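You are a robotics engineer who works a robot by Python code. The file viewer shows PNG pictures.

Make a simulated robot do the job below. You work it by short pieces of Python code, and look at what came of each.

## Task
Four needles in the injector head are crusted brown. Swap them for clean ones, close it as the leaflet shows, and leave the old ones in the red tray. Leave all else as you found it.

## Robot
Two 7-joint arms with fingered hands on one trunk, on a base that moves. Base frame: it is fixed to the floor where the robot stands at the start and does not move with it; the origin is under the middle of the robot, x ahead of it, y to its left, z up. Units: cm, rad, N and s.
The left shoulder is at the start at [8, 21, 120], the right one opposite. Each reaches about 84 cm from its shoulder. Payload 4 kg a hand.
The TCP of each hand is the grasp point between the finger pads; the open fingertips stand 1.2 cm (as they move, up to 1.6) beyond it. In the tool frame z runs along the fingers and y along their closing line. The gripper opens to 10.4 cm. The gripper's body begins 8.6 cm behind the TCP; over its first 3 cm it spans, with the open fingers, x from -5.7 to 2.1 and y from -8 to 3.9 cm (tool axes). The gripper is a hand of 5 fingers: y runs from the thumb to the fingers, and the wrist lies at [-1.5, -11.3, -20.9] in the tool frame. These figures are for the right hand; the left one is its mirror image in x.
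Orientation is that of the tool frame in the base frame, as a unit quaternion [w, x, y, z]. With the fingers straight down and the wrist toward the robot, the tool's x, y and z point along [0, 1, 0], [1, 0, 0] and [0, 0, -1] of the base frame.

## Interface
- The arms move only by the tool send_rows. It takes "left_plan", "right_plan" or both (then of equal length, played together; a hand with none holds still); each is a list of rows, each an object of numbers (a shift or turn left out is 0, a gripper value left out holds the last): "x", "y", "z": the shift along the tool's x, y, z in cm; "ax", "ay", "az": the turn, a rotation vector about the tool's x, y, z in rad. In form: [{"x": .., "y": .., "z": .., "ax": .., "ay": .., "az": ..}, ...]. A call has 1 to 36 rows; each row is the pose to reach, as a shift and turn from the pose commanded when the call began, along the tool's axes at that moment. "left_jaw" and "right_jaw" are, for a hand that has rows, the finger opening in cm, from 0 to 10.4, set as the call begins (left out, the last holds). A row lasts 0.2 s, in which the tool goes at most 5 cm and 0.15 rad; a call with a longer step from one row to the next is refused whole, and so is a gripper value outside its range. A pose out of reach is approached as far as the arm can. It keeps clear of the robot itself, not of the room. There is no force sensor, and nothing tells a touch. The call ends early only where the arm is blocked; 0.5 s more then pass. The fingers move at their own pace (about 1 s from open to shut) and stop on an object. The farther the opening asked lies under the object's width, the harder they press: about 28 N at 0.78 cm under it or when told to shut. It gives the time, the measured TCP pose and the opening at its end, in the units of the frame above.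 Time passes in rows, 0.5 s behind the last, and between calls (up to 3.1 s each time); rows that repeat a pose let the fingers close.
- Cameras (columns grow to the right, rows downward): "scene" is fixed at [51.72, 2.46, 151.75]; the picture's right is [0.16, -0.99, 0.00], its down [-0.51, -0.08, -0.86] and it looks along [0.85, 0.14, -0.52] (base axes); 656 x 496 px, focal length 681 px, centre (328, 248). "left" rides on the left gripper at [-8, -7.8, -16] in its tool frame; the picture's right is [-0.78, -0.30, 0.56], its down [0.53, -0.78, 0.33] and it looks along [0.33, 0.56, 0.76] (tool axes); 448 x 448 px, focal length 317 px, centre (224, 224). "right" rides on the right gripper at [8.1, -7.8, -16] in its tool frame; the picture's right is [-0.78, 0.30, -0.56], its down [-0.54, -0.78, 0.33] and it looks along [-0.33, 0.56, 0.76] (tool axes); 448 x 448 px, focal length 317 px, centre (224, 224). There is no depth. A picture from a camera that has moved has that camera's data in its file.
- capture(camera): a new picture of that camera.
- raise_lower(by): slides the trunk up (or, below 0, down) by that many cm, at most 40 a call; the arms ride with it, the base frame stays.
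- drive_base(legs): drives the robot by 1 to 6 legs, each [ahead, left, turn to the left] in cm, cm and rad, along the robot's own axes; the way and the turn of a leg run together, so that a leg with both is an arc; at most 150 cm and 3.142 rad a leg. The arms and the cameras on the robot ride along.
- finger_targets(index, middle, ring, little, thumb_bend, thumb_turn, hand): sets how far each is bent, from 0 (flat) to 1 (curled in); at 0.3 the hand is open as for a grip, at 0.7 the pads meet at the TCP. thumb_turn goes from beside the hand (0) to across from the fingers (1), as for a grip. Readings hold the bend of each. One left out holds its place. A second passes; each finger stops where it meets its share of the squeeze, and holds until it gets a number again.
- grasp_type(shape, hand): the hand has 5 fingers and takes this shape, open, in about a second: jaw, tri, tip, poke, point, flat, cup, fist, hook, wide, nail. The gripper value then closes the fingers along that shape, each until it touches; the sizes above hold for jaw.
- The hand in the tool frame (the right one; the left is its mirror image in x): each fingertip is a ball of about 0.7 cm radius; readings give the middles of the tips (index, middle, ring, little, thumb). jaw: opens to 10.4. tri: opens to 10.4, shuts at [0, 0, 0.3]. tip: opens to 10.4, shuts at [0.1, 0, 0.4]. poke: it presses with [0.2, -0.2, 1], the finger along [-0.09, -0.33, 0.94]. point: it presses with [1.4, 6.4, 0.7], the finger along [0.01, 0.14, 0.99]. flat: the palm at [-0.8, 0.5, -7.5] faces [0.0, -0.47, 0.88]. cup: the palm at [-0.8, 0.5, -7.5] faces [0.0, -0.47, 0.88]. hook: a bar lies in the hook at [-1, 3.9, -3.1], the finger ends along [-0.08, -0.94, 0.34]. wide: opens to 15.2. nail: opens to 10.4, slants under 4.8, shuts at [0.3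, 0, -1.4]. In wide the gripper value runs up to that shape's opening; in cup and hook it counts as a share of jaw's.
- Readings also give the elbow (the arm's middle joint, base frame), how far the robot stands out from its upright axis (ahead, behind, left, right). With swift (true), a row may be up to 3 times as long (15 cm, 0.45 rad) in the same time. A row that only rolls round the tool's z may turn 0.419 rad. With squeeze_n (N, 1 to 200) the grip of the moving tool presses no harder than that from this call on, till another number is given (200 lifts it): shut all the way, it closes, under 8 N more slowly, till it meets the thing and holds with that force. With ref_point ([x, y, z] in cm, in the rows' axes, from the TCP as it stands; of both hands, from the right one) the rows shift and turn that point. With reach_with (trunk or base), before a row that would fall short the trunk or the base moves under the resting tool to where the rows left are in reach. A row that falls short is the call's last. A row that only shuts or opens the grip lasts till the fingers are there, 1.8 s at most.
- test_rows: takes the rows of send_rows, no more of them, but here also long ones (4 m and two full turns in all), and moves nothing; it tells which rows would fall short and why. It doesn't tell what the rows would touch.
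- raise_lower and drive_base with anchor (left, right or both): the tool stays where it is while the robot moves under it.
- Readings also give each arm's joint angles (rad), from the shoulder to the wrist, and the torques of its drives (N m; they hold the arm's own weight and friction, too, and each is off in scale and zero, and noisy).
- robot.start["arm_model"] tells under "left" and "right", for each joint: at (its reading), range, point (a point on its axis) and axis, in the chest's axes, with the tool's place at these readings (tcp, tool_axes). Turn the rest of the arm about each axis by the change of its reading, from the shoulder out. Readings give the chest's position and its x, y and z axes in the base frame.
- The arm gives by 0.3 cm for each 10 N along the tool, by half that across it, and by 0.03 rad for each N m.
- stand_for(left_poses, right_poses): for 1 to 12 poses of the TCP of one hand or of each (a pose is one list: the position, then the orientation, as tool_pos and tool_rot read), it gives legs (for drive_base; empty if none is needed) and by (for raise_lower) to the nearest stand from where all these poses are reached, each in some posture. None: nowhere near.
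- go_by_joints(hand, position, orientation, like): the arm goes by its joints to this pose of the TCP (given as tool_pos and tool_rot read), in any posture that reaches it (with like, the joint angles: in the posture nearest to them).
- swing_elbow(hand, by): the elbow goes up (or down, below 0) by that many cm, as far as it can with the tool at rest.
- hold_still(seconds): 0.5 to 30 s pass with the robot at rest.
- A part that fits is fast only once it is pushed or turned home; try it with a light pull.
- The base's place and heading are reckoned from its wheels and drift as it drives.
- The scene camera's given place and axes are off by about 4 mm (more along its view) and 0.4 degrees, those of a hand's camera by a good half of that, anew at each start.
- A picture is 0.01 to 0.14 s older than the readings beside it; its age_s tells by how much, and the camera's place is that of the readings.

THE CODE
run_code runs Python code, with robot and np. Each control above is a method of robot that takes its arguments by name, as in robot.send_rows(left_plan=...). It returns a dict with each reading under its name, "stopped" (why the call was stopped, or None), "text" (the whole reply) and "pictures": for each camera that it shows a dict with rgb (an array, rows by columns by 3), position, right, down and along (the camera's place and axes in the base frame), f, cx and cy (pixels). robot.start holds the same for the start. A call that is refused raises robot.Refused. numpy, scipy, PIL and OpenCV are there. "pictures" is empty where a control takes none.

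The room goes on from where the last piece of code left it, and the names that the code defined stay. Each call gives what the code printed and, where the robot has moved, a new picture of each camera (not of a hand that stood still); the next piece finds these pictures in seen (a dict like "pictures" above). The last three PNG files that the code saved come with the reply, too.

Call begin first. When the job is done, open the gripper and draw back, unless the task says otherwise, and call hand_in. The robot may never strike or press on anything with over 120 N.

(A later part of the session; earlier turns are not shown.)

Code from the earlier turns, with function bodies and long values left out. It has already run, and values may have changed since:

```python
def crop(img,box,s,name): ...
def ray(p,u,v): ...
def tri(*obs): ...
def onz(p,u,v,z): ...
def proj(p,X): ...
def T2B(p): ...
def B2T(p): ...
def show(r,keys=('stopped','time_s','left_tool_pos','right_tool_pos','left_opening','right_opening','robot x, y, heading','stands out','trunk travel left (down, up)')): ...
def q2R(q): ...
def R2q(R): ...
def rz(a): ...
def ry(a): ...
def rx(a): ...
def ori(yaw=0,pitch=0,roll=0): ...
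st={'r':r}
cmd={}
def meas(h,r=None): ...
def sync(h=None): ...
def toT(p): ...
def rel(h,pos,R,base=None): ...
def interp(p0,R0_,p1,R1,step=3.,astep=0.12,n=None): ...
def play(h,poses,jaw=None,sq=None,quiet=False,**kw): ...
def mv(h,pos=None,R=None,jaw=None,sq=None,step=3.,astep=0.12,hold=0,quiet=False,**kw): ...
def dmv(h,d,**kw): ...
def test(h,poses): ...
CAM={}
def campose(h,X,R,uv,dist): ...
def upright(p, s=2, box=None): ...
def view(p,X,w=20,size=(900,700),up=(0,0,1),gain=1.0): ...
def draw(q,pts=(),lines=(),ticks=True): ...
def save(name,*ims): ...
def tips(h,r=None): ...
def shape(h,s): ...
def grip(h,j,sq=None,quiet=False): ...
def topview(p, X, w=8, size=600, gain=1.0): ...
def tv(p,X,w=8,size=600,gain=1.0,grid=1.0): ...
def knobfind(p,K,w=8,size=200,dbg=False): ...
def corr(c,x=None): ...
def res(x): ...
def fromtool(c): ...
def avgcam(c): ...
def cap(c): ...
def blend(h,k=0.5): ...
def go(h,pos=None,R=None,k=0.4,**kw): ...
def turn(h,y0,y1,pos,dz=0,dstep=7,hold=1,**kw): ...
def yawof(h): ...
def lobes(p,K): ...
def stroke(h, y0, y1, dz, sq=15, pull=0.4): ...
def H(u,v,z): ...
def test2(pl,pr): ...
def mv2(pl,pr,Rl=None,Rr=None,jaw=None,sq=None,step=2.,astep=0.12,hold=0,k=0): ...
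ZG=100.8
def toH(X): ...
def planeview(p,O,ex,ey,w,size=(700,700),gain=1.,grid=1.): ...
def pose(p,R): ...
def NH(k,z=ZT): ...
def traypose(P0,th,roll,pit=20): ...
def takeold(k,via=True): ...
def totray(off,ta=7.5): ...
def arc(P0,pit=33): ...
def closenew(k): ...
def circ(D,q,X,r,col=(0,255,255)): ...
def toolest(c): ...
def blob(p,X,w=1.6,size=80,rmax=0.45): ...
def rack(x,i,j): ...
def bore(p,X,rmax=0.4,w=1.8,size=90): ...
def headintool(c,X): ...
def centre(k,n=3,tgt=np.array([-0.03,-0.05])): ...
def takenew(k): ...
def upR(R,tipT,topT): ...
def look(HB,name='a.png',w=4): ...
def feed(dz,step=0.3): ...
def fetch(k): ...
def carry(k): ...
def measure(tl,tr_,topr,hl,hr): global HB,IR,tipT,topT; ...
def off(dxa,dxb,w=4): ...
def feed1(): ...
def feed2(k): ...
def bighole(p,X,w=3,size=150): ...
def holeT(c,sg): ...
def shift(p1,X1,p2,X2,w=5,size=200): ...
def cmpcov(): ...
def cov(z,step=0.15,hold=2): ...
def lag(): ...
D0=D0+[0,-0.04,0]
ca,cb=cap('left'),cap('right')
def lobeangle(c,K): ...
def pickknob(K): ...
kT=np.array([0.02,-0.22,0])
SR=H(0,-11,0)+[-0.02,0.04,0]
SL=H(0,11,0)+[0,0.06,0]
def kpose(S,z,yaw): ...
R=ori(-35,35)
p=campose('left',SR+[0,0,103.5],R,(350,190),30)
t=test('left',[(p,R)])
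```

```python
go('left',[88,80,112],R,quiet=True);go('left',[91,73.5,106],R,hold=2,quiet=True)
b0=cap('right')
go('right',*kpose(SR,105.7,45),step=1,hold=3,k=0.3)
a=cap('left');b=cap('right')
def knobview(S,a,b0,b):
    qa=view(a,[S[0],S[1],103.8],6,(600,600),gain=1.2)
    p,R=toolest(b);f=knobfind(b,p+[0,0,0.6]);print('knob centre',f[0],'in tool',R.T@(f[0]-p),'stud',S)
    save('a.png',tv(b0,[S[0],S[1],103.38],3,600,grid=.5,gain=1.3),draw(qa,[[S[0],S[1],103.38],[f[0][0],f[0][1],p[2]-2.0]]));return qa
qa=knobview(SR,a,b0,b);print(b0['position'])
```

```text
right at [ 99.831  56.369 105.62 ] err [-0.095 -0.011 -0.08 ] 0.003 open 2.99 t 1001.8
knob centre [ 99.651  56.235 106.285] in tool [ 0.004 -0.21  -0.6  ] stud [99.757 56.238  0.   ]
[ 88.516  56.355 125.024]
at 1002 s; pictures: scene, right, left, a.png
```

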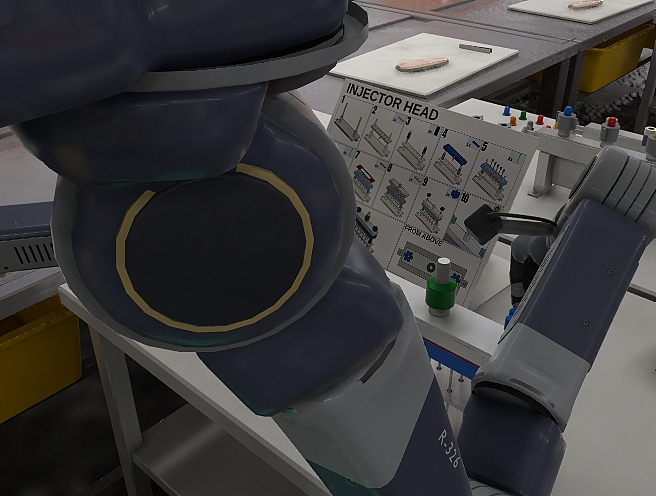

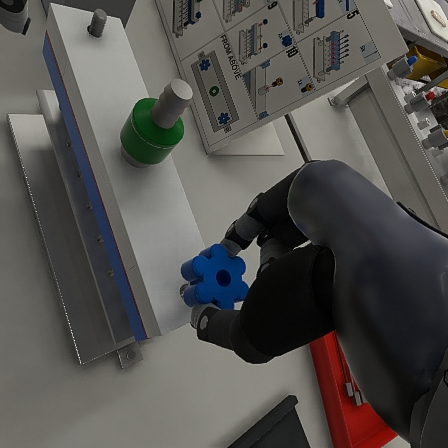

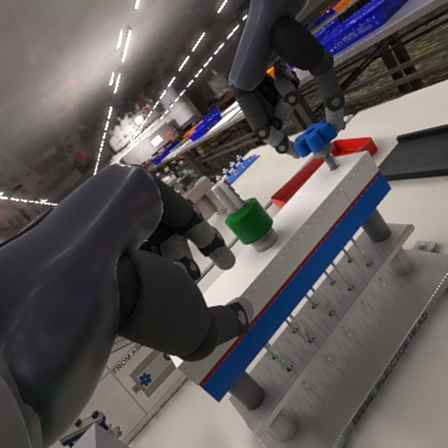

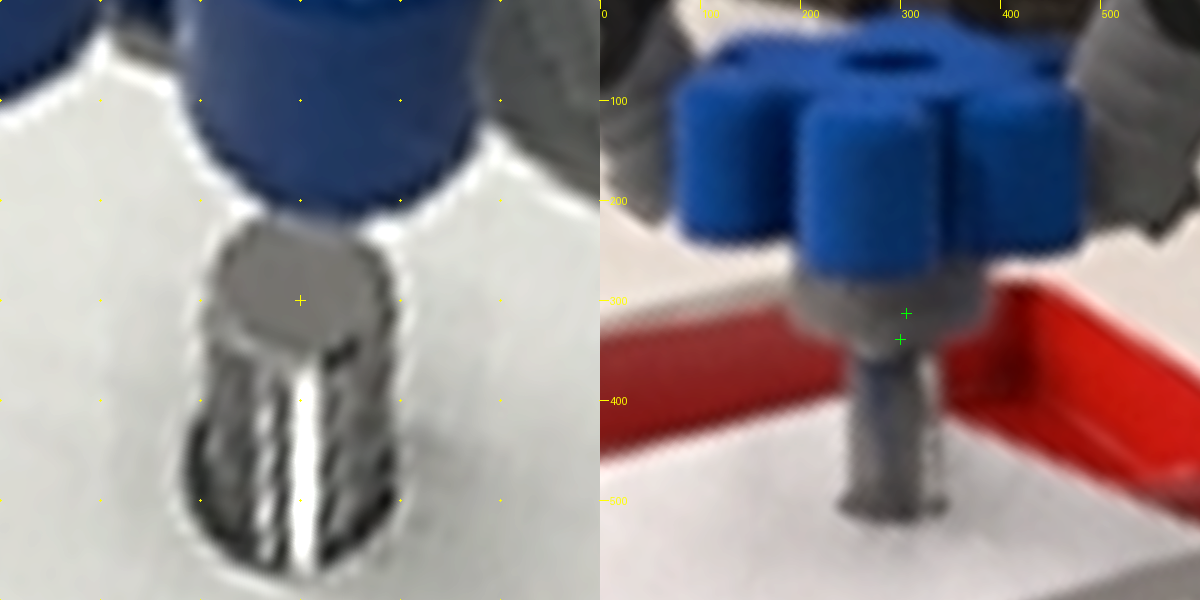

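```python
Xc=H(-2.8,-13,101.55);s_,q_=shift(b0,Xc,b,Xc,w=3,size=160);print(s_,q_)
Xc=H(0,0,105.5);print(shift(b0,Xc,b,Xc,w=5))
studb=np.array([99.84,56.23,0])+s_;e=studb-np.array([99.651,56.235,0]);print('stud-knob own',e)
rl=qa['right'][:2];al=np.array([-rl[1],rl[0]]);d=np.r_[rl*0.05+al*(al@e[:2])*0.8,0];print(d)
dmv('right',d,hold=2)
for z in (105.25,104.9):
    mv('right',[*cmd['right'][0][:2],z],step=0.1,hold=2)
    if meas('right')[0][2]-z>0.2: break
a=cap('left');b=cap('right');qa=knobview(SR,a,b0,b)
```

```text
[-0.169  0.45   0.   ] 0.83
(array([-0.1  , -0.075,  0.   ]), 0.99)
stud-knob own [0.02  0.445 0.   ]
[-0.191  0.082  0.   ]
right at [ 99.784  56.494 105.71 ] err [0.077 0.035 0.034] 0.002 open 2.99 t 1002.5
right at [ 99.67   56.501 105.42 ] err [-0.037  0.043  0.17 ] 0.003 open 2.99 t 1004.0
right at [ 99.639  56.529 105.37 ] err [-0.068  0.071  0.47 ] 0.006 open 2.98 t 1005.3
knob centre [ 99.468  56.377 105.912] in tool [ 0.037 -0.175 -0.601] stud [99.757 56.238  0.   ]
at 1005 s; pictures: scene, right, a.png
```

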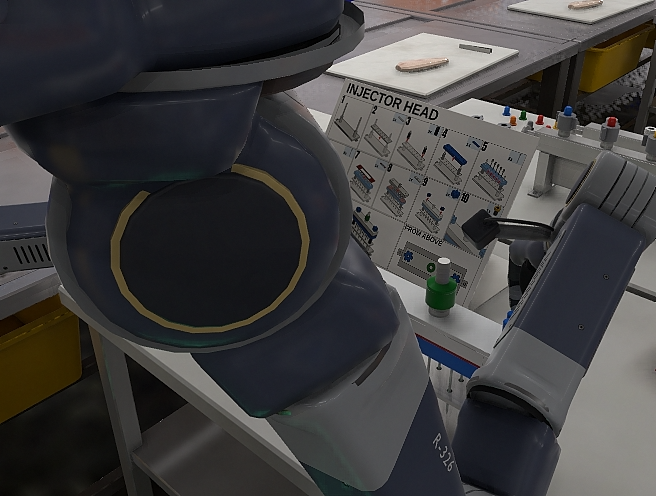

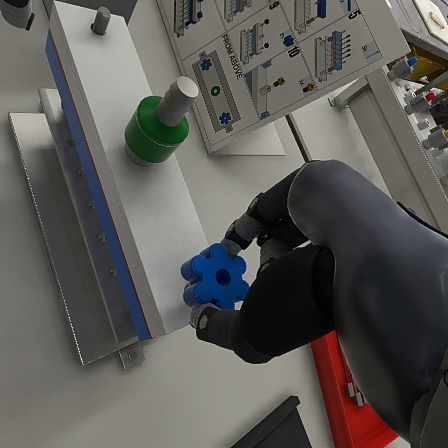

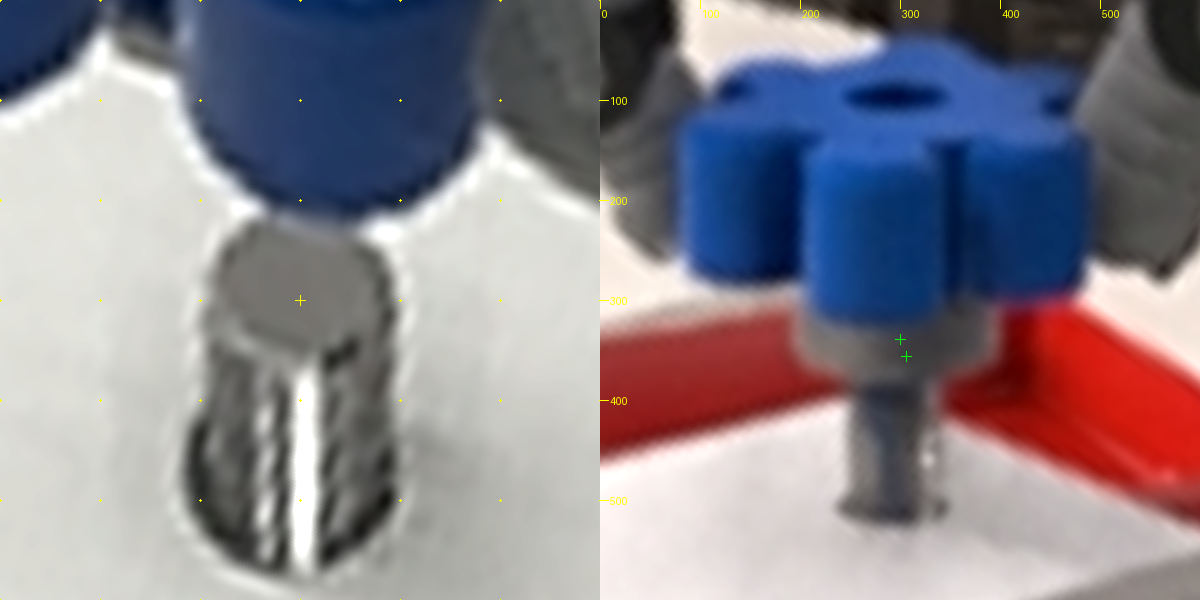

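```python
mv('right',[*cmd['right'][0][:2],105.7],step=0.2,hold=1)
dmv('right',[0.25,-0.18,0],step=0.1,hold=3)
a=cap('left');b=cap('right');qa=knobview(SR,a,b0,b);print(shift(b0,Xc,b,Xc,w=5))
```

```text
right at [ 99.761  56.491 105.71 ] err [0.055 0.033 0.01 ] 0.005 open 2.95 t 1006.5
right at [ 99.835  56.239 105.63 ] err [-0.122 -0.039 -0.07 ] 0.003 open 2.95 t 1008.0
knob centre [ 99.667  56.23  106.244] in tool [ 0.033 -0.213 -0.6  ] stud [99.757 56.238  0.   ]
(array([-0.1,  0. ,  0. ]), 0.99)
at 1008 s; pictures: scene, a.png
```

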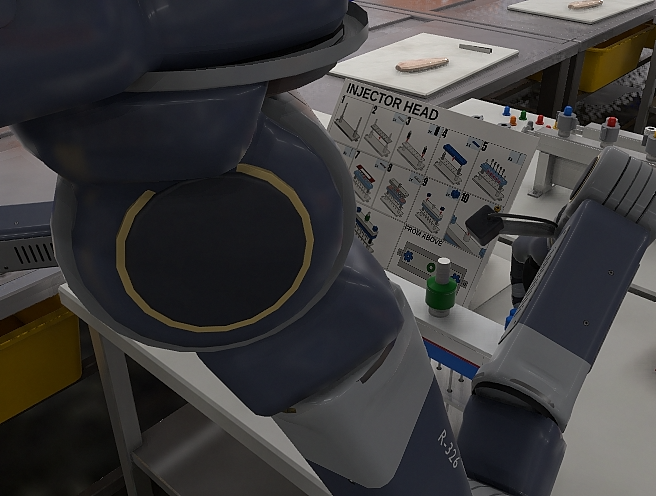

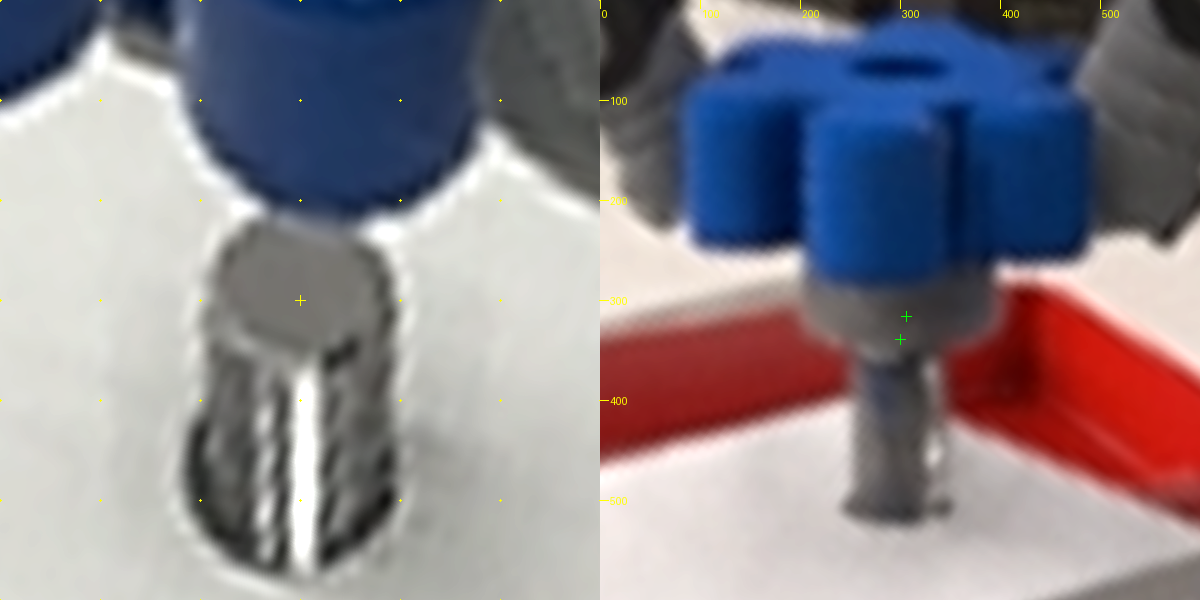

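```python
dmv('right',[0.04,-0.03,0],hold=1,quiet=True)
def sink(zs=(105.3,105.1,104.8,104.5,104.3,104.1,103.95)):
    for z in zs:
        mv('right',[*cmd['right'][0][:2],z],step=0.1,hold=2)
        if meas('right')[0][2]-z>0.2: break
sink()
a=cap('left');b=cap('right');qa=knobview(SR,a,b0,b)
```

```text
right at [100.06  56.21 105.25] err [ 0.063 -0.039 -0.05 ] 0.005 open 2.95 t 1010.1
right at [100.11   56.171 105.21 ] err [ 0.113 -0.077  0.11 ] 0.003 open 2.95 t 1011.2
right at [100.106  56.374 104.84 ] err [0.109 0.125 0.04 ] 0.005 open 2.95 t 1012.3
right at [ 99.965  56.243 104.58 ] err [-0.031 -0.006  0.08 ] 0.005 open 2.94 t 1013.4
right at [ 99.893  56.242 104.35 ] err [-0.104 -0.006  0.05 ] 0.005 open 2.96 t 1014.5
right at [ 99.902  56.248 104.31 ] err [-0.095 -0.001  0.21 ] 0.005 open 2.96 t 1015.6
knob centre [ 99.709  56.097 104.866] in tool [ 0.021 -0.183 -0.6  ] stud [99.757 56.238  0.   ]
at 1016 s; pictures: scene, right, a.png
```

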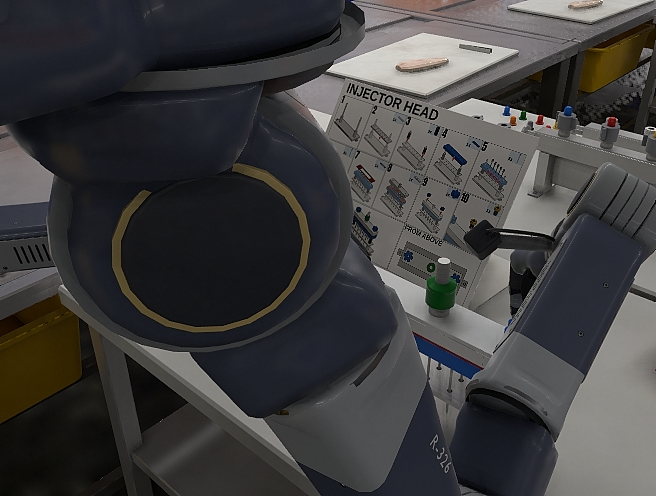

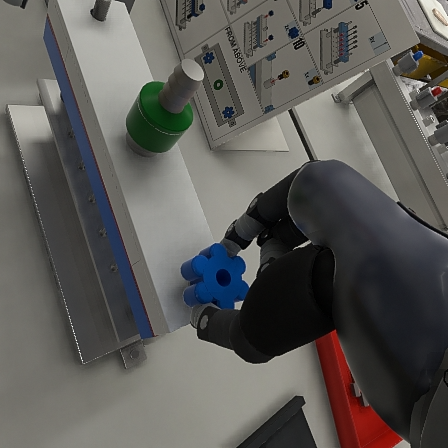

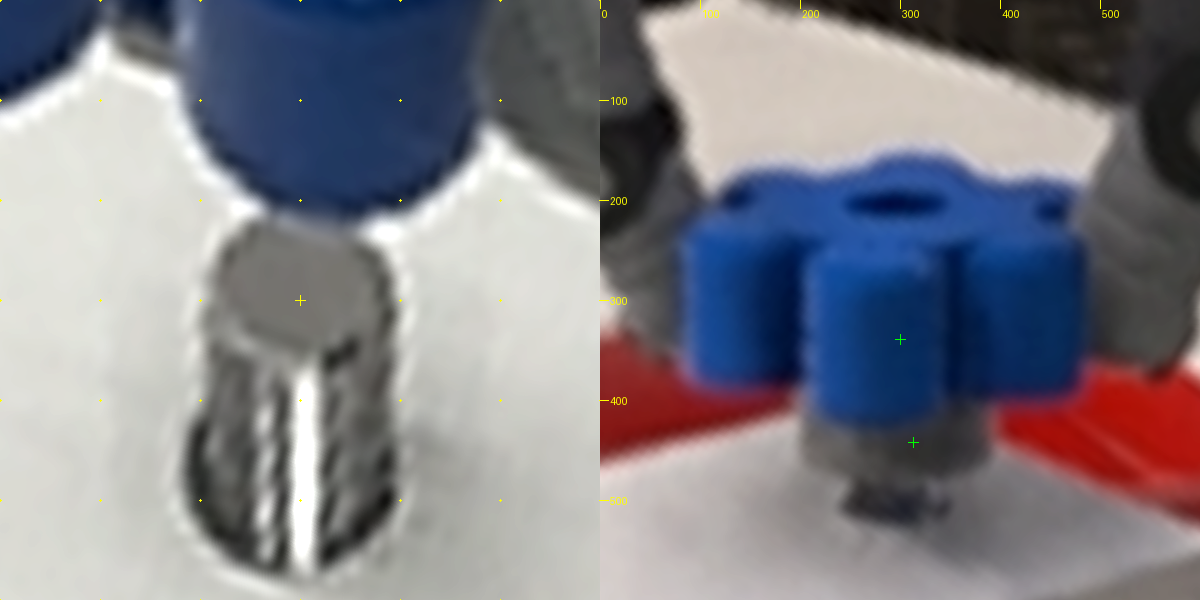

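```python
go('left',[88,80,112],quiet=True);go('left',[88,90,109],ori(-45,20),quiet=True)
def turnax(h,y0,y1,ax,z0,z1,kt,dstep=6,hold=1,**kw):
    n=int(np.ceil(abs(y1-y0)/dstep));ps=[]
    for k in range(1,n+1):
        R=ori(y0+(y1-y0)*k/n);ps.append((np.array([ax[0],ax[1],z0+(z1-z0)*k/n])-R@kt,R))
    return play(h,ps+[ps[-1]]*hold,**kw)
kT=np.array([0.02,-0.19,0]);axR=cmd['right'][0]+cmd['right'][1]@kT;axR[:2]=(axR[:2]+SR[:2])/2;print(axR)
turnax('right',45,-59,axR,104.15,104.1,kT,dstep=5);print(yawof('right'))
z1=meas('right')[0][2];dmv('right',[0,0,0.55],hold=2);print('rise',meas('right')[0][2]-z1)
dmv('right',[0,0,-0.45],hold=1)
```

```text
[ 99.802  56.183 104.1  ]
right at [ 99.775  56.15  104.19 ] err [-0.109  0.14   0.09 ] 0.005 open 2.87 t 1023.5
-58.830510782449466
right at [ 99.936  56.054 104.24 ] err [ 0.053  0.044 -0.41 ] 0.008 open 2.83 t 1024.2
rise 0.04999999999999716
right at [ 99.894  56.098 104.26 ] err [0.011 0.088 0.06 ] 0.005 open 2.83 t 1024.9
at 1025 s; pictures: scene, right, left
```

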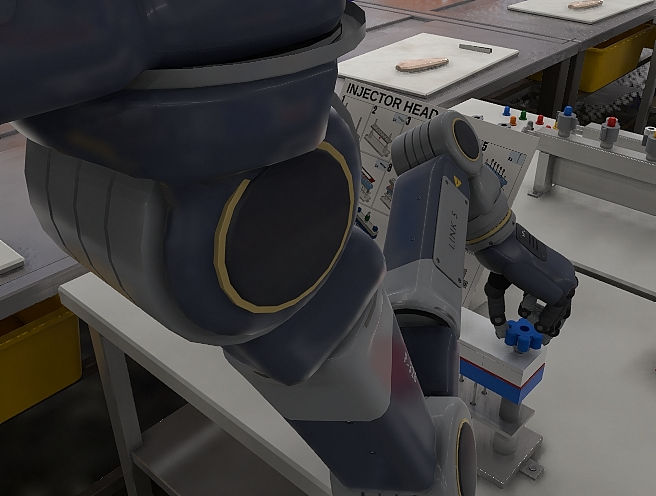

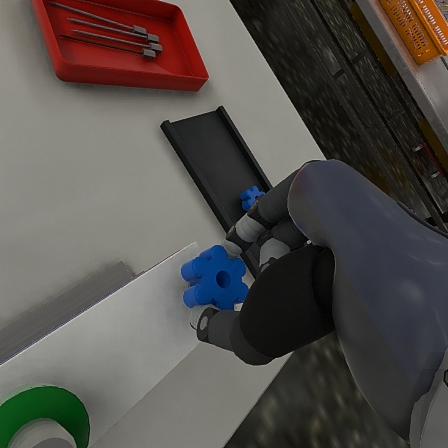

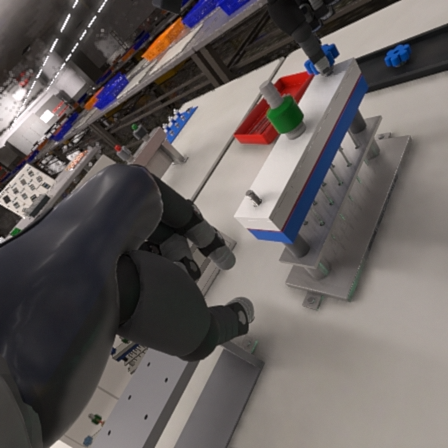

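```python
def tstroke(ax,z,y0=121,y1=-59,sq=14,dz=-0.075):
    yc=np.degrees(np.arctan2(cmd['right'][1][1,1],cmd['right'][1][0,1]))
    grip('right',6,quiet=True)
    turnax('right',yc,y0,ax,cmd['right'][0][2],z,np.zeros(3),dstep=8,quiet=True)
    e0=meas('right')[0]-cmd['right'][0]
    grip('right',0,sq=sq,quiet=True);o=st['r']['right_opening']
    turnax('right',y0,y1,ax,z,z+dz,np.zeros(3),dstep=7,quiet=True)
    b=cap('right');p,R=toolest(b);f=knobfind(b,p+[0,0,0.6]);la=lobeangle(b,f[0])
    slip=(la-yawof('right')+30)%60-30
    print('start err',e0,'open',o,st['r']['right_opening'],'end err',meas('right')[0]-cmd['right'][0],'yaw lag',round(yawof('right')-y1,1),'slip',round(slip,1),'knob in tool',R.T@(f[0]-p))
    return yawof('right')-y1,slip,b
totR=104
for i in range(7):
    z=104.3-0.15*totR/360-0.03
    lg,sl,b=tstroke(axR,z);totR+=180
    if lg>1.0 or abs(sl)>6: print('resistance');break
a=cap('left');print(totR)
save('a.png',tv(b,[axR[0],axR[1],104.3],8,600),draw(view(a,[axR[0],axR[1],103],10,(600,600))))
```

```text
start err [ 0.047 -0.019  0.193] open 3.39 3.21 end err [-0.02   0.044  0.208] yaw lag -0.4 slip -0.8 knob in tool [ 0.194 -0.239 -0.6  ]
start err [ 0.181 -0.11  -0.092] open 3.21 2.97 end err [0.04  0.169 0.153] yaw lag 0.2 slip 0.1 knob in tool [ 0.102 -0.118 -0.6  ]
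start err [ 0.014 -0.041 -0.017] open 3.55 2.98 end err [0.088 0.081 0.098] yaw lag -0.2 slip 0.3 knob in tool [ 0.148 -0.181 -0.6  ]
start err [ 0.042 -0.083  0.148] open 3.07 2.95 end err [0.007 0.147 0.093] yaw lag 0.1 slip 0.8 knob in tool [ 0.057 -0.149 -0.6  ]
start err [-0.011 -0.022  0.013] open 3.28 3.09 end err [-0.052  0.252  0.138] yaw lag -0.3 slip -0.3 knob in tool [ 0.113 -0.179 -0.6  ]
start err [ 0.083  0.017 -0.032] open 3.31 2.86 end err [ 0.128 -0.049  0.123] yaw lag 0.1 slip -0.3 knob in tool [ 0.098 -0.198 -0.6  ]
start err [0.091 0.023 0.053] open 3.4 2.96 end err [-0.043  0.186  0.058] yaw lag -0.1 slip 1.2 knob in tool [ 0.127 -0.159 -0.6  ]
1364
at 1127 s; pictures: scene, right, a.png
```

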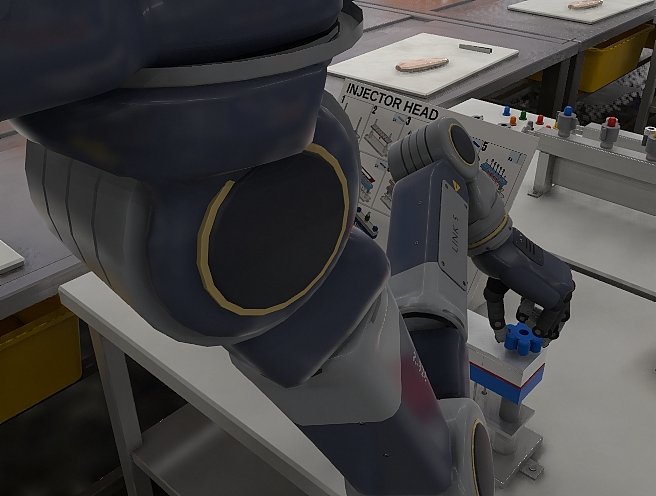

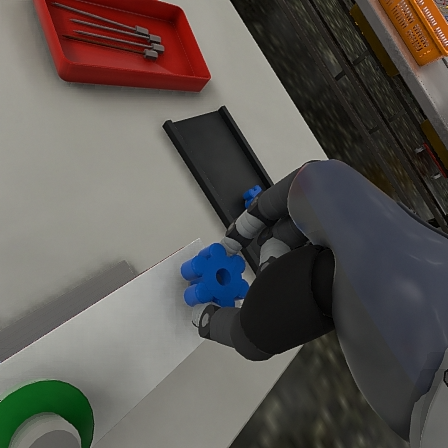

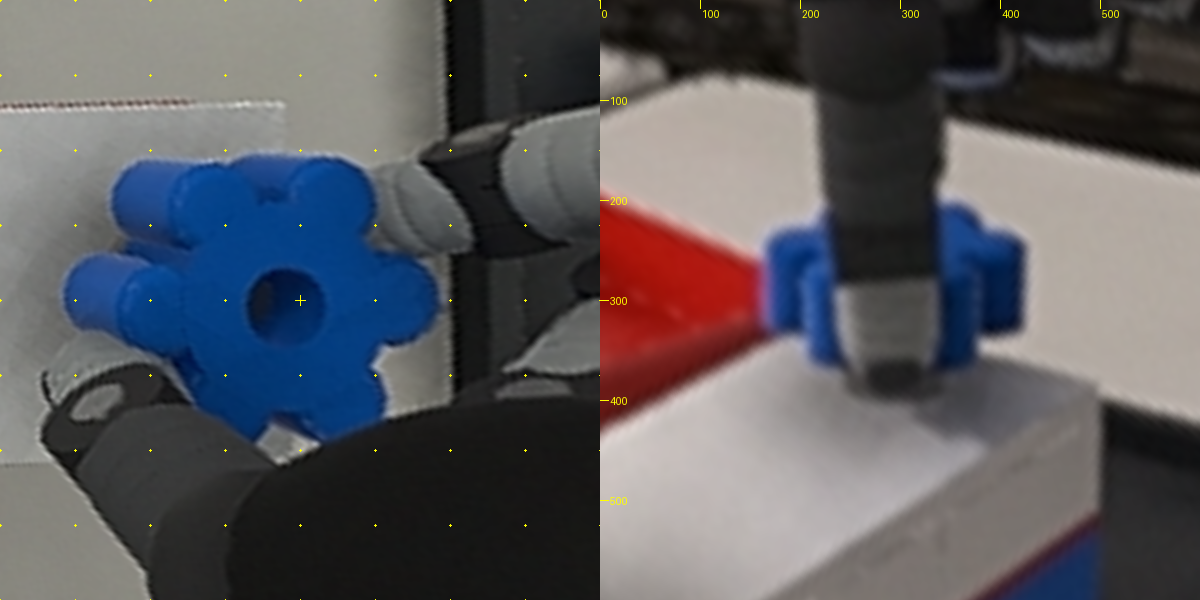

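```python
grip('right',6,quiet=True);dmv('right',[0,0,6],step=1.5,quiet=True);blend('right',0.4)
go('right',[99,38,110],ori(0),step=2.5,astep=0.1,quiet=True)
pickknob(np.array([102.9,31.25,88.0]))
```

```text
knob [102.993  31.298  88.   ] 0.4997304973839816 notch yaw 1.900126898011763
right at [103.105  31.225  87.39 ] err [ 0.112 -0.073 -0.01 ] 0.002 open 5.94 t 1138.3
in tool [ 0.081 -0.165 -0.605]
right at [103.001  31.432  87.52 ] err [0.119 0.088 0.122] 0.002 open 5.94 t 1138.9
right at [103.001  31.432  87.49 ] err [0.119 0.088 0.092] 0.002 open 3.05 t 1141.0
[[-0.04  1.99  0.46]
 [ 0.   -2.43  0.35]]
right at [102.758  31.256  90.65 ] err [-0.124 -0.088  0.252] 0.004 open 2.95 t 1142.4
in tool [-0.02  -0.209 -0.6  ] 0.48676407935022725
in tool [-0.03  -0.254 -0.6  ] 0.4883248501321362
at 1142 s; pictures: scene, right, a.png
```

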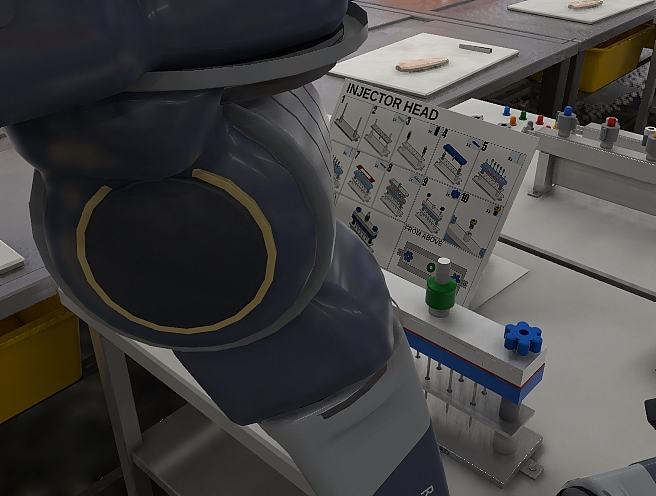

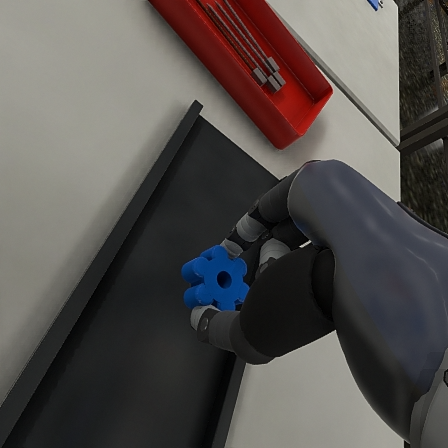

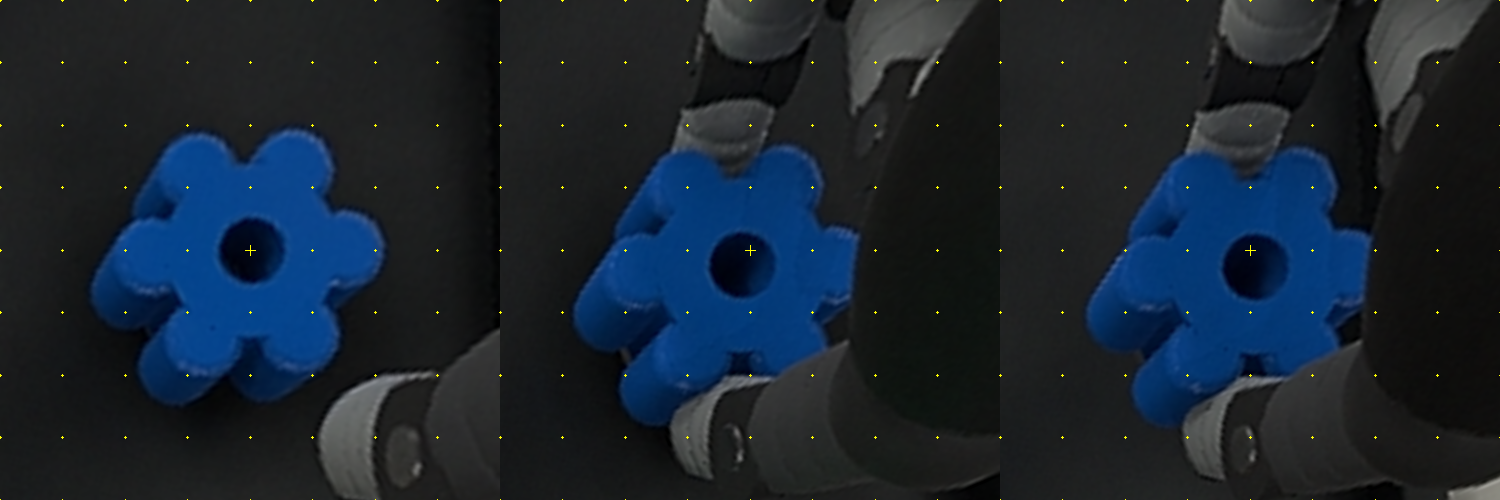

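```python
kT=np.array([0.02,-0.2,0])
go('left',[90.5,95.5,106],ori(-35,35),hold=1,quiet=True)
go('right',[99,36,115],ori(10),step=2.5,quiet=True)
go('right',*kpose(SL,115,45),step=2.5,astep=0.1,quiet=True)
go('right',*kpose(SL,109.5,45),step=1.5,hold=3)
b0=cap('right')
go('right',*kpose(SL,105.8,45),step=1,hold=3,k=0.3)
a=cap('left');b=cap('right');qa=knobview(SL,a,b0,b)
for X_,w in ((H(2.8,13,101.55),4),(H(-2.8,13,101.55),4),(H(-4.9,13.9,86.1),5)): print(shift(b0,X_,b,X_,w=w,size=160))
```

```text
right at [ 99.422  78.417 109.38 ] err [-0.011  0.036 -0.12 ] 0.001 open 2.92 t 1152.8
right at [ 99.41   78.505 105.81 ] err [-0.022  0.125  0.01 ] 0.001 open 2.92 t 1154.3
knob centre [ 99.336  78.196 106.507] in tool [-0.094 -0.259 -0.6  ] stud [99.277 78.253  0.   ]
(array([0.1, 0.3, 0. ]), 0.59)
(array([ 0.  , -0.05,  0.  ]), 0.93)
(array([0.031, 0.031, 0.   ]), 0.99)
at 1154 s; pictures: scene, right, left, a.png
```

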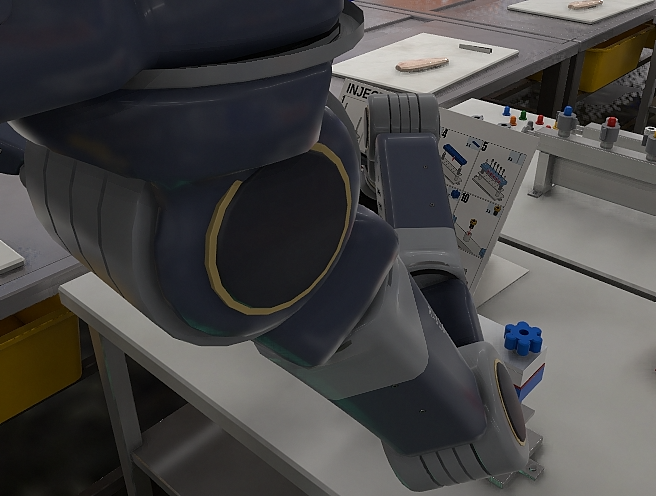

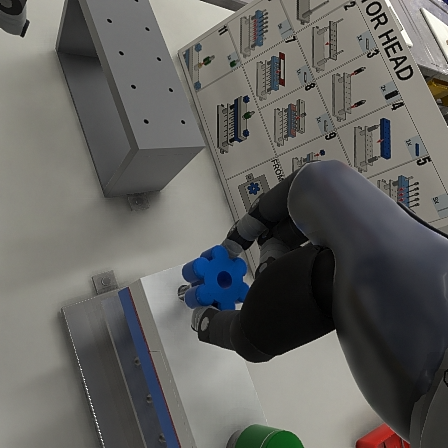

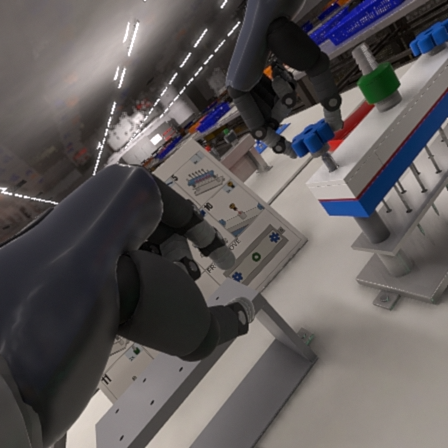

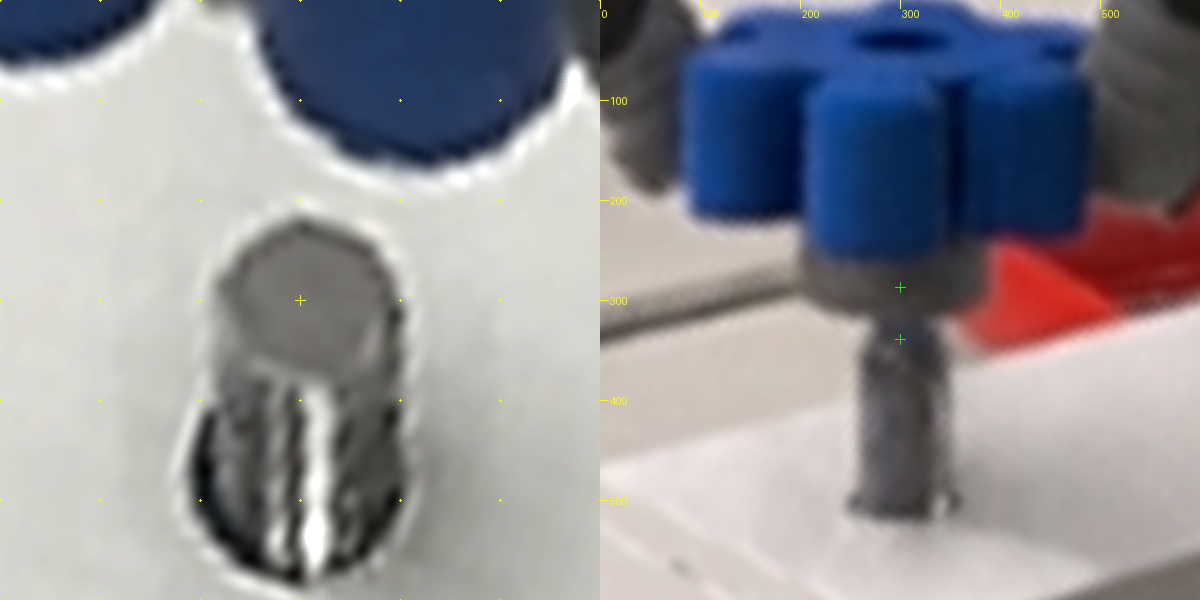

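```python
dmv('right',[-0.05,-0.06,0],hold=2,quiet=True)
sink((105.4,105.2,104.9,104.6,104.4,104.2,104.05))
a=cap('left');b=cap('right');qa=knobview(SL,a,b0,b)
```

```text
right at [ 99.411  78.361 105.59 ] err [0.035 0.003 0.19 ] 0.001 open 2.92 t 1156.7
right at [ 99.296  78.211 105.38 ] err [-0.08  -0.147  0.18 ] 0.001 open 2.92 t 1157.8
right at [ 99.345  78.208 104.99 ] err [-0.03 -0.15  0.09] 0.001 open 2.92 t 1159.1
right at [ 99.32   78.336 104.73 ] err [-0.056 -0.022  0.13 ] 0.001 open 2.92 t 1160.4
right at [ 99.376  78.217 104.54 ] err [ 0.    -0.141  0.14 ] 0.001 open 2.92 t 1161.3
right at [ 99.403  78.319 104.39 ] err [ 0.027 -0.038  0.19 ] 0.003 open 3.17 t 1162.4
right at [ 99.306  78.302 104.22 ] err [-0.07  -0.055  0.17 ] 0.003 open 3.25 t 1163.3
knob centre [ 99.195  78.147 104.789] in tool [-0.104 -0.202 -0.6  ] stud [99.277 78.253  0.   ]
at 1163 s; pictures: scene, right, a.png
```

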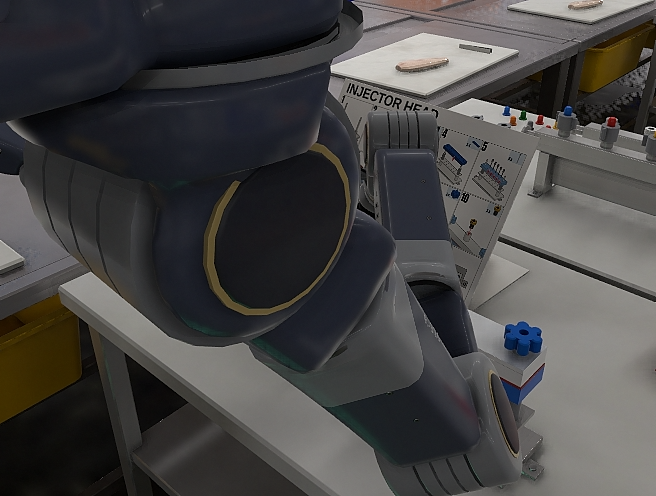

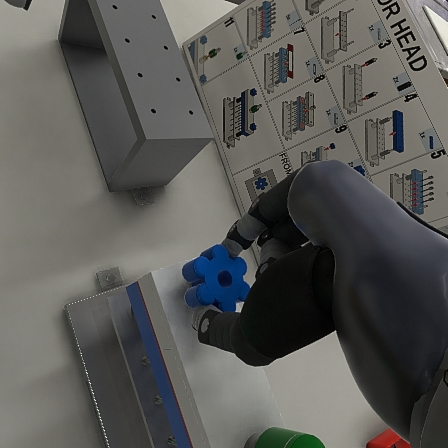

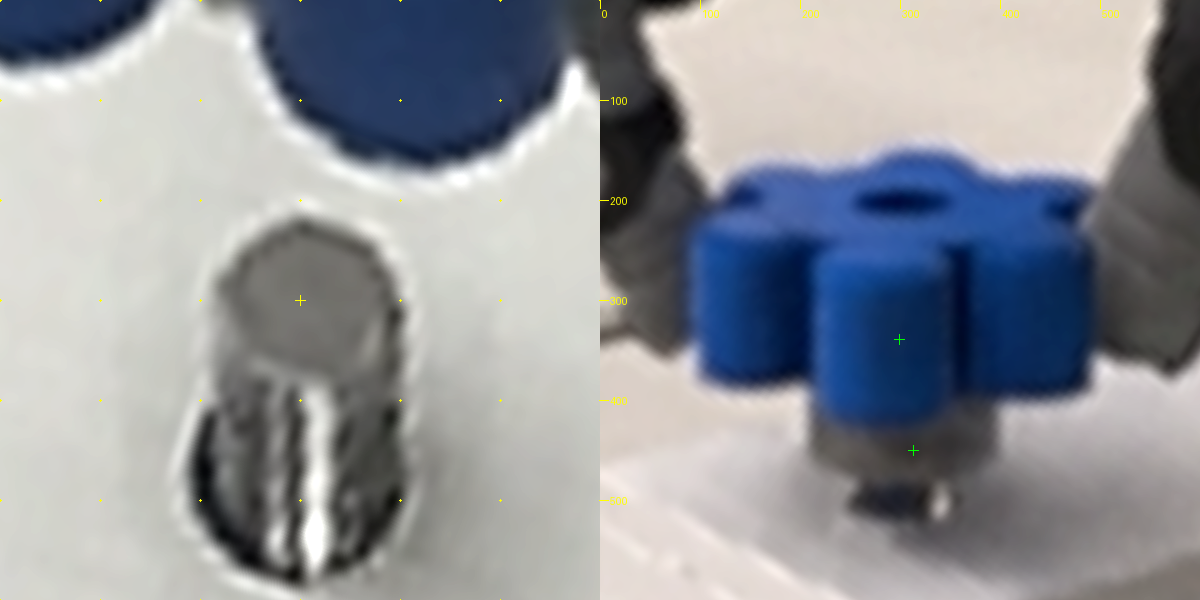

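```python
go('left',[86,104,112],ori(-55,15),quiet=True)
kT=np.array([-0.02,-0.17,0]);axL=cmd['right'][0]+cmd['right'][1]@kT;axL[:2]=(axL[:2]+SL[:2])/2;print(axL)
turnax('right',45,-59,axL,104.05,104.0,kT,dstep=5);print(yawof('right'))
z1=meas('right')[0][2];dmv('right',[0,0,0.6],hold=2);rise=meas('right')[0][2]-z1;print('rise',rise)
dmv('right',[0,0,-0.45],hold=1)
totL=104
if rise<0.25:
    for i in range(7):
        z=104.25-0.15*totL/360-0.03
        lg,sl,b=tstroke(axL,z);totL+=180
        if lg>1.0 or abs(sl)>6: print('resistance');break
    a=cap('left');print(totL)
    save('a.png',tv(b,[axL[0],axL[1],104.3],8,600),draw(view(a,[axL[0],axL[1],103],10,(600,600))))
```

```text
[ 99.273  78.238 104.05 ]
right at [ 99.408  78.009 104.3  ] err [ 0.03  -0.094  0.3  ] 0.005 open 2.94 t 1171.0
-58.71597927740259
right at [ 99.415  78.159 104.32 ] err [ 0.037  0.056 -0.28 ] 0.005 open 2.82 t 1171.8
rise 0.01999999999999602
right at [ 99.41   78.167 104.28 ] err [0.031 0.064 0.13 ] 0.002 open 2.82 t 1172.3
start err [ 0.006 -0.039  0.153] open 2.76 2.79 end err [ 0.003 -0.089  0.188] yaw lag -0.1 slip -1.9 knob in tool [ 0.147 -0.223 -0.601]
start err [ 0.064 -0.072  0.108] open 3.18 3.0 end err [-0.097  0.025  0.133] yaw lag 0.1 slip -0.3 knob in tool [ 0.203 -0.1   -0.599]
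start err [ 0.04  -0.16   0.083] open 3.08 3.09 end err [-0.036 -0.103  0.128] yaw lag -0.1 slip -0.2 knob in tool [ 0.149 -0.236 -0.601]
start err [ 0.003 -0.089  0.128] open 3.0 2.92 end err [ 0.12  -0.082  0.153] yaw lag -0.1 slip -0.8 knob in tool [ 0.092 -0.224 -0.6  ]
start err [ 0.089 -0.055  0.143] open 2.77 2.85 end err [ 0.069 -0.044  0.028] yaw lag 0.1 slip -1.3 knob in tool [ 0.069 -0.212 -0.601]
start err [-0.155 -0.015  0.168] open 3.25 3.14 end err [-0.056  0.089  0.173] yaw lag -0.3 slip 0.1 knob in tool [ 0.203 -0.172 -0.6  ]
start err [-0.055 -0.056  0.143] open 3.27 2.9 end err [ 0.089 -0.019  0.098] yaw lag -0.1 slip -0.5 knob in tool [ 0.079 -0.2   -0.6  ]
1364
at 1278 s; pictures: scene, right, left, a.png
```

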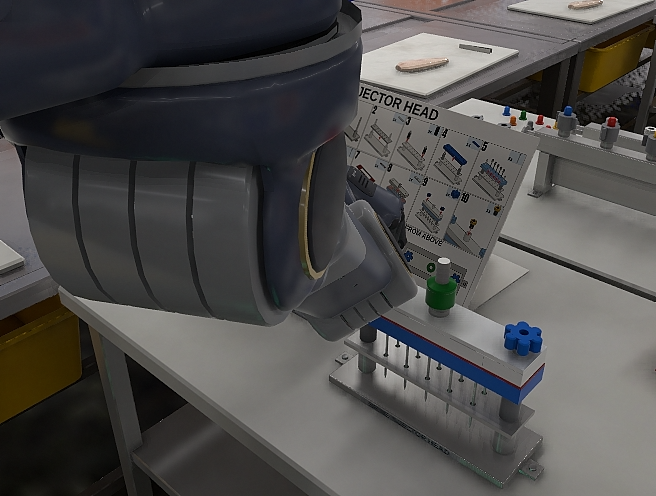

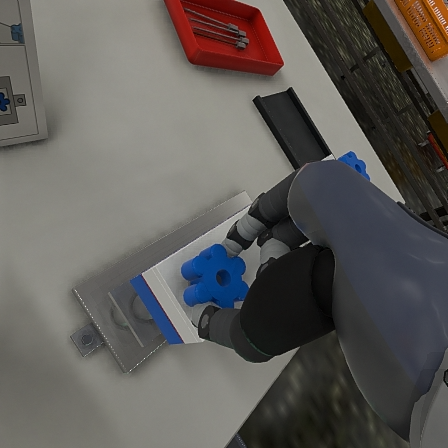

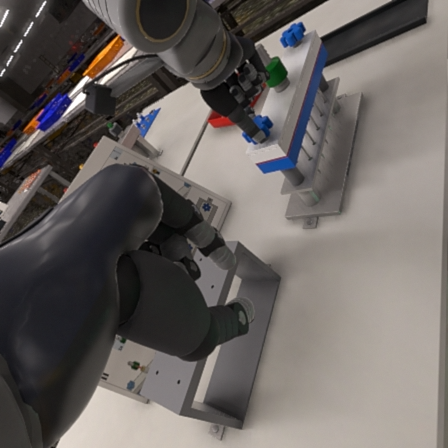

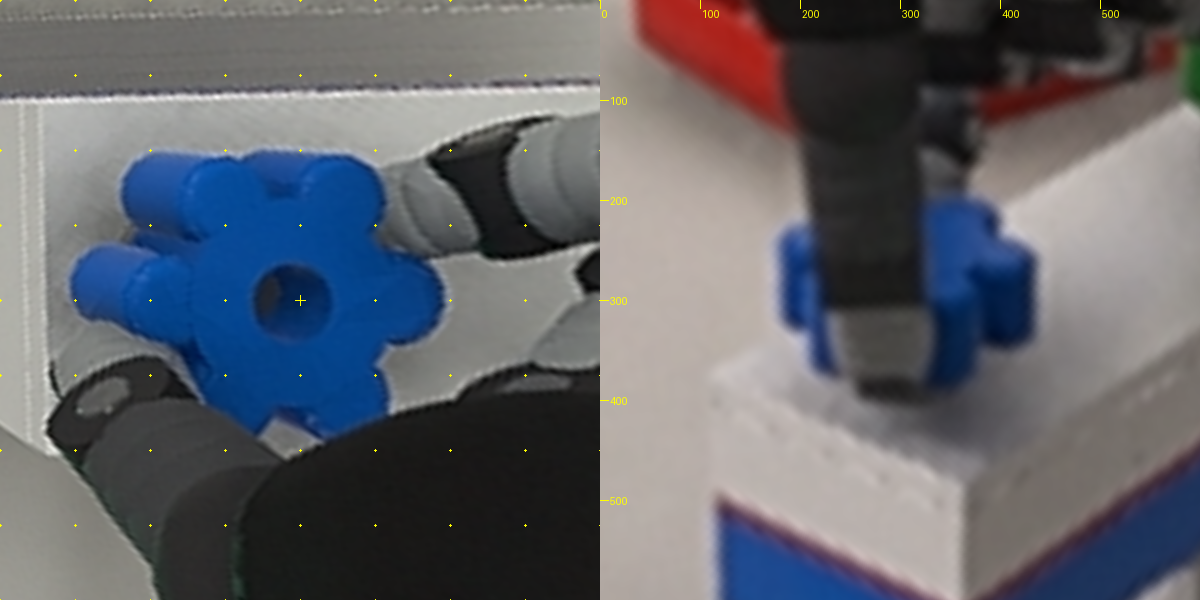

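```python
def knobstate():
    b=cap('right');p,R=toolest(b);f=knobfind(b,p+[0,0,0.55]);la=lobeangle(b,f[0]);y=yawof('right')
    return y,(la-y+30)%60-30,b
def tighten(ax,y0,z,sq=25,stepdeg=12,yend=-59,first=0):
    yc=np.degrees(np.arctan2(cmd['right'][1][1,1],cmd['right'][1][0,1]))
    grip('right',6,quiet=True)
    if abs(yc-y0)>0.5: turnax('right',yc,y0,ax,cmd['right'][0][2],z,np.zeros(3),dstep=8,quiet=True)
    grip('right',0,sq=sq,quiet=True);y=y0;yy,s0,b=knobstate();print('start slip',round(s0,1))
    while y>yend+0.1:
        y1=max(y-stepdeg,yend);turnax('right',y,y1,ax,z,z,np.zeros(3),dstep=3,quiet=True);y=y1
        yy,sl,b=knobstate();print('yaw',y,'turned',y0-y,'lag',round(yy-y,1),'slip',round(sl,1),'open',st['r']['right_opening'],'z',meas('right')[0][2].round(2),'tq',st['r']['right_joint torques'][4:])
        if yy-y>0.9 or abs(sl)>4: return y,b
    return None,b
ys,b=tighten(axL,121,103.55)
save('a.png',tv(b,[axL[0],axL[1],104.2],8,600))
```

```text
start slip 1.5
yaw 109 turned 12 lag -0.0 slip 0.0 open 2.46 z 103.66 tq [1.38, -0.55, 0.2]
yaw 97 turned 24 lag 0.1 slip 3.8 open 2.48 z 103.66 tq [1.12, -0.32, 0.24]
yaw 85 turned 36 lag -0.1 slip -1.0 open 2.42 z 103.65 tq [1.01, -0.09, 0.22]
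yaw 73 turned 48 lag 0.1 slip -1.2 open 2.43 z 103.65 tq [0.96, 0.61, 0.2]
yaw 61 turned 60 lag -0.1 slip 0.3 open 2.47 z 103.67 tq [0.6, 0.73, 0.07]
yaw 49 turned 72 lag 0.1 slip 1.6 open 2.61 z 103.66 tq [0.14, 0.58, 0.04]
yaw 37 turned 84 lag 0.1 slip 1.3 open 2.65 z 103.72 tq [-0.21, 0.48, 0.04]
yaw 25 turned 96 lag 0.1 slip 1.5 open 2.5 z 103.7 tq [-0.55, 0.45, 0.04]
yaw 13 turned 108 lag 0.3 slip 0.1 open 2.47 z 103.61 tq [-0.85, 0.49, 0.12]
yaw 1 turned 120 lag 0.4 slip 1.7 open 2.34 z 103.81 tq [-1.31, 0.11, 0.1]
yaw -11 turned 132 lag 0.1 slip 0.0 open 2.32 z 103.81 tq [-1.56, -0.01, 0.13]
yaw -23 turned 144 lag 0.4 slip 1.0 open 2.31 z 103.81 tq [-1.55, -0.16, 0.18]
yaw -35 turned 156 lag 0.4 slip 1.0 open 2.31 z 103.81 tq [-1.25, -0.21, 0.22]
yaw -47 turned 168 lag 0.4 slip 0.7 open 2.31 z 103.81 tq [-1.07, -0.6, 0.19]
yaw -59 turned 180 lag 0.6 slip 1.8 open 2.41 z 103.55 tq [-1.39, -0.36, 0.27]
at 1307 s; pictures: scene, right, a.png
```

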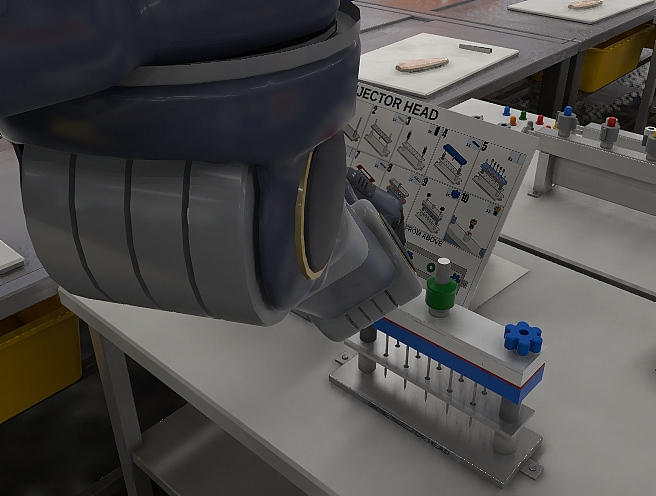

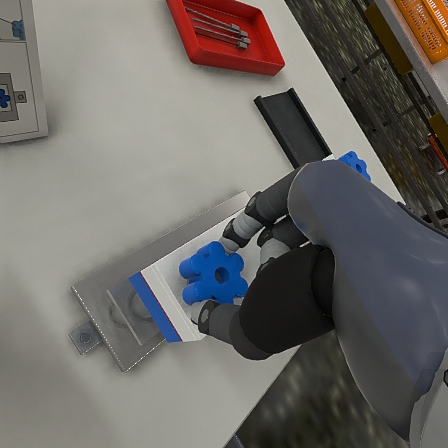

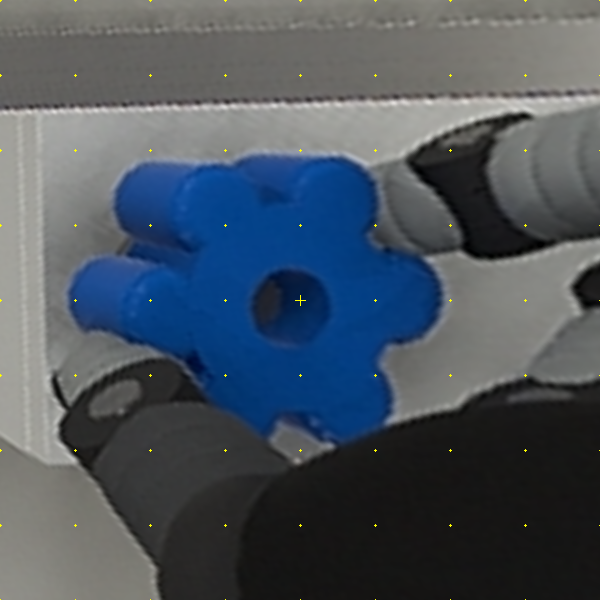

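```python
ys,b=tighten(axL,63,103.5,stepdeg=6,yend=-45)
save('a.png',tv(b,[axL[0],axL[1],104.2],8,600))
```

```text
start slip 2.2
yaw 57 turned 6 lag 0.4 slip 4.4 open 2.72 z 103.56 tq [-0.43, 0.81, 0.09]
at 1316 s; pictures: scene, right, a.png
```

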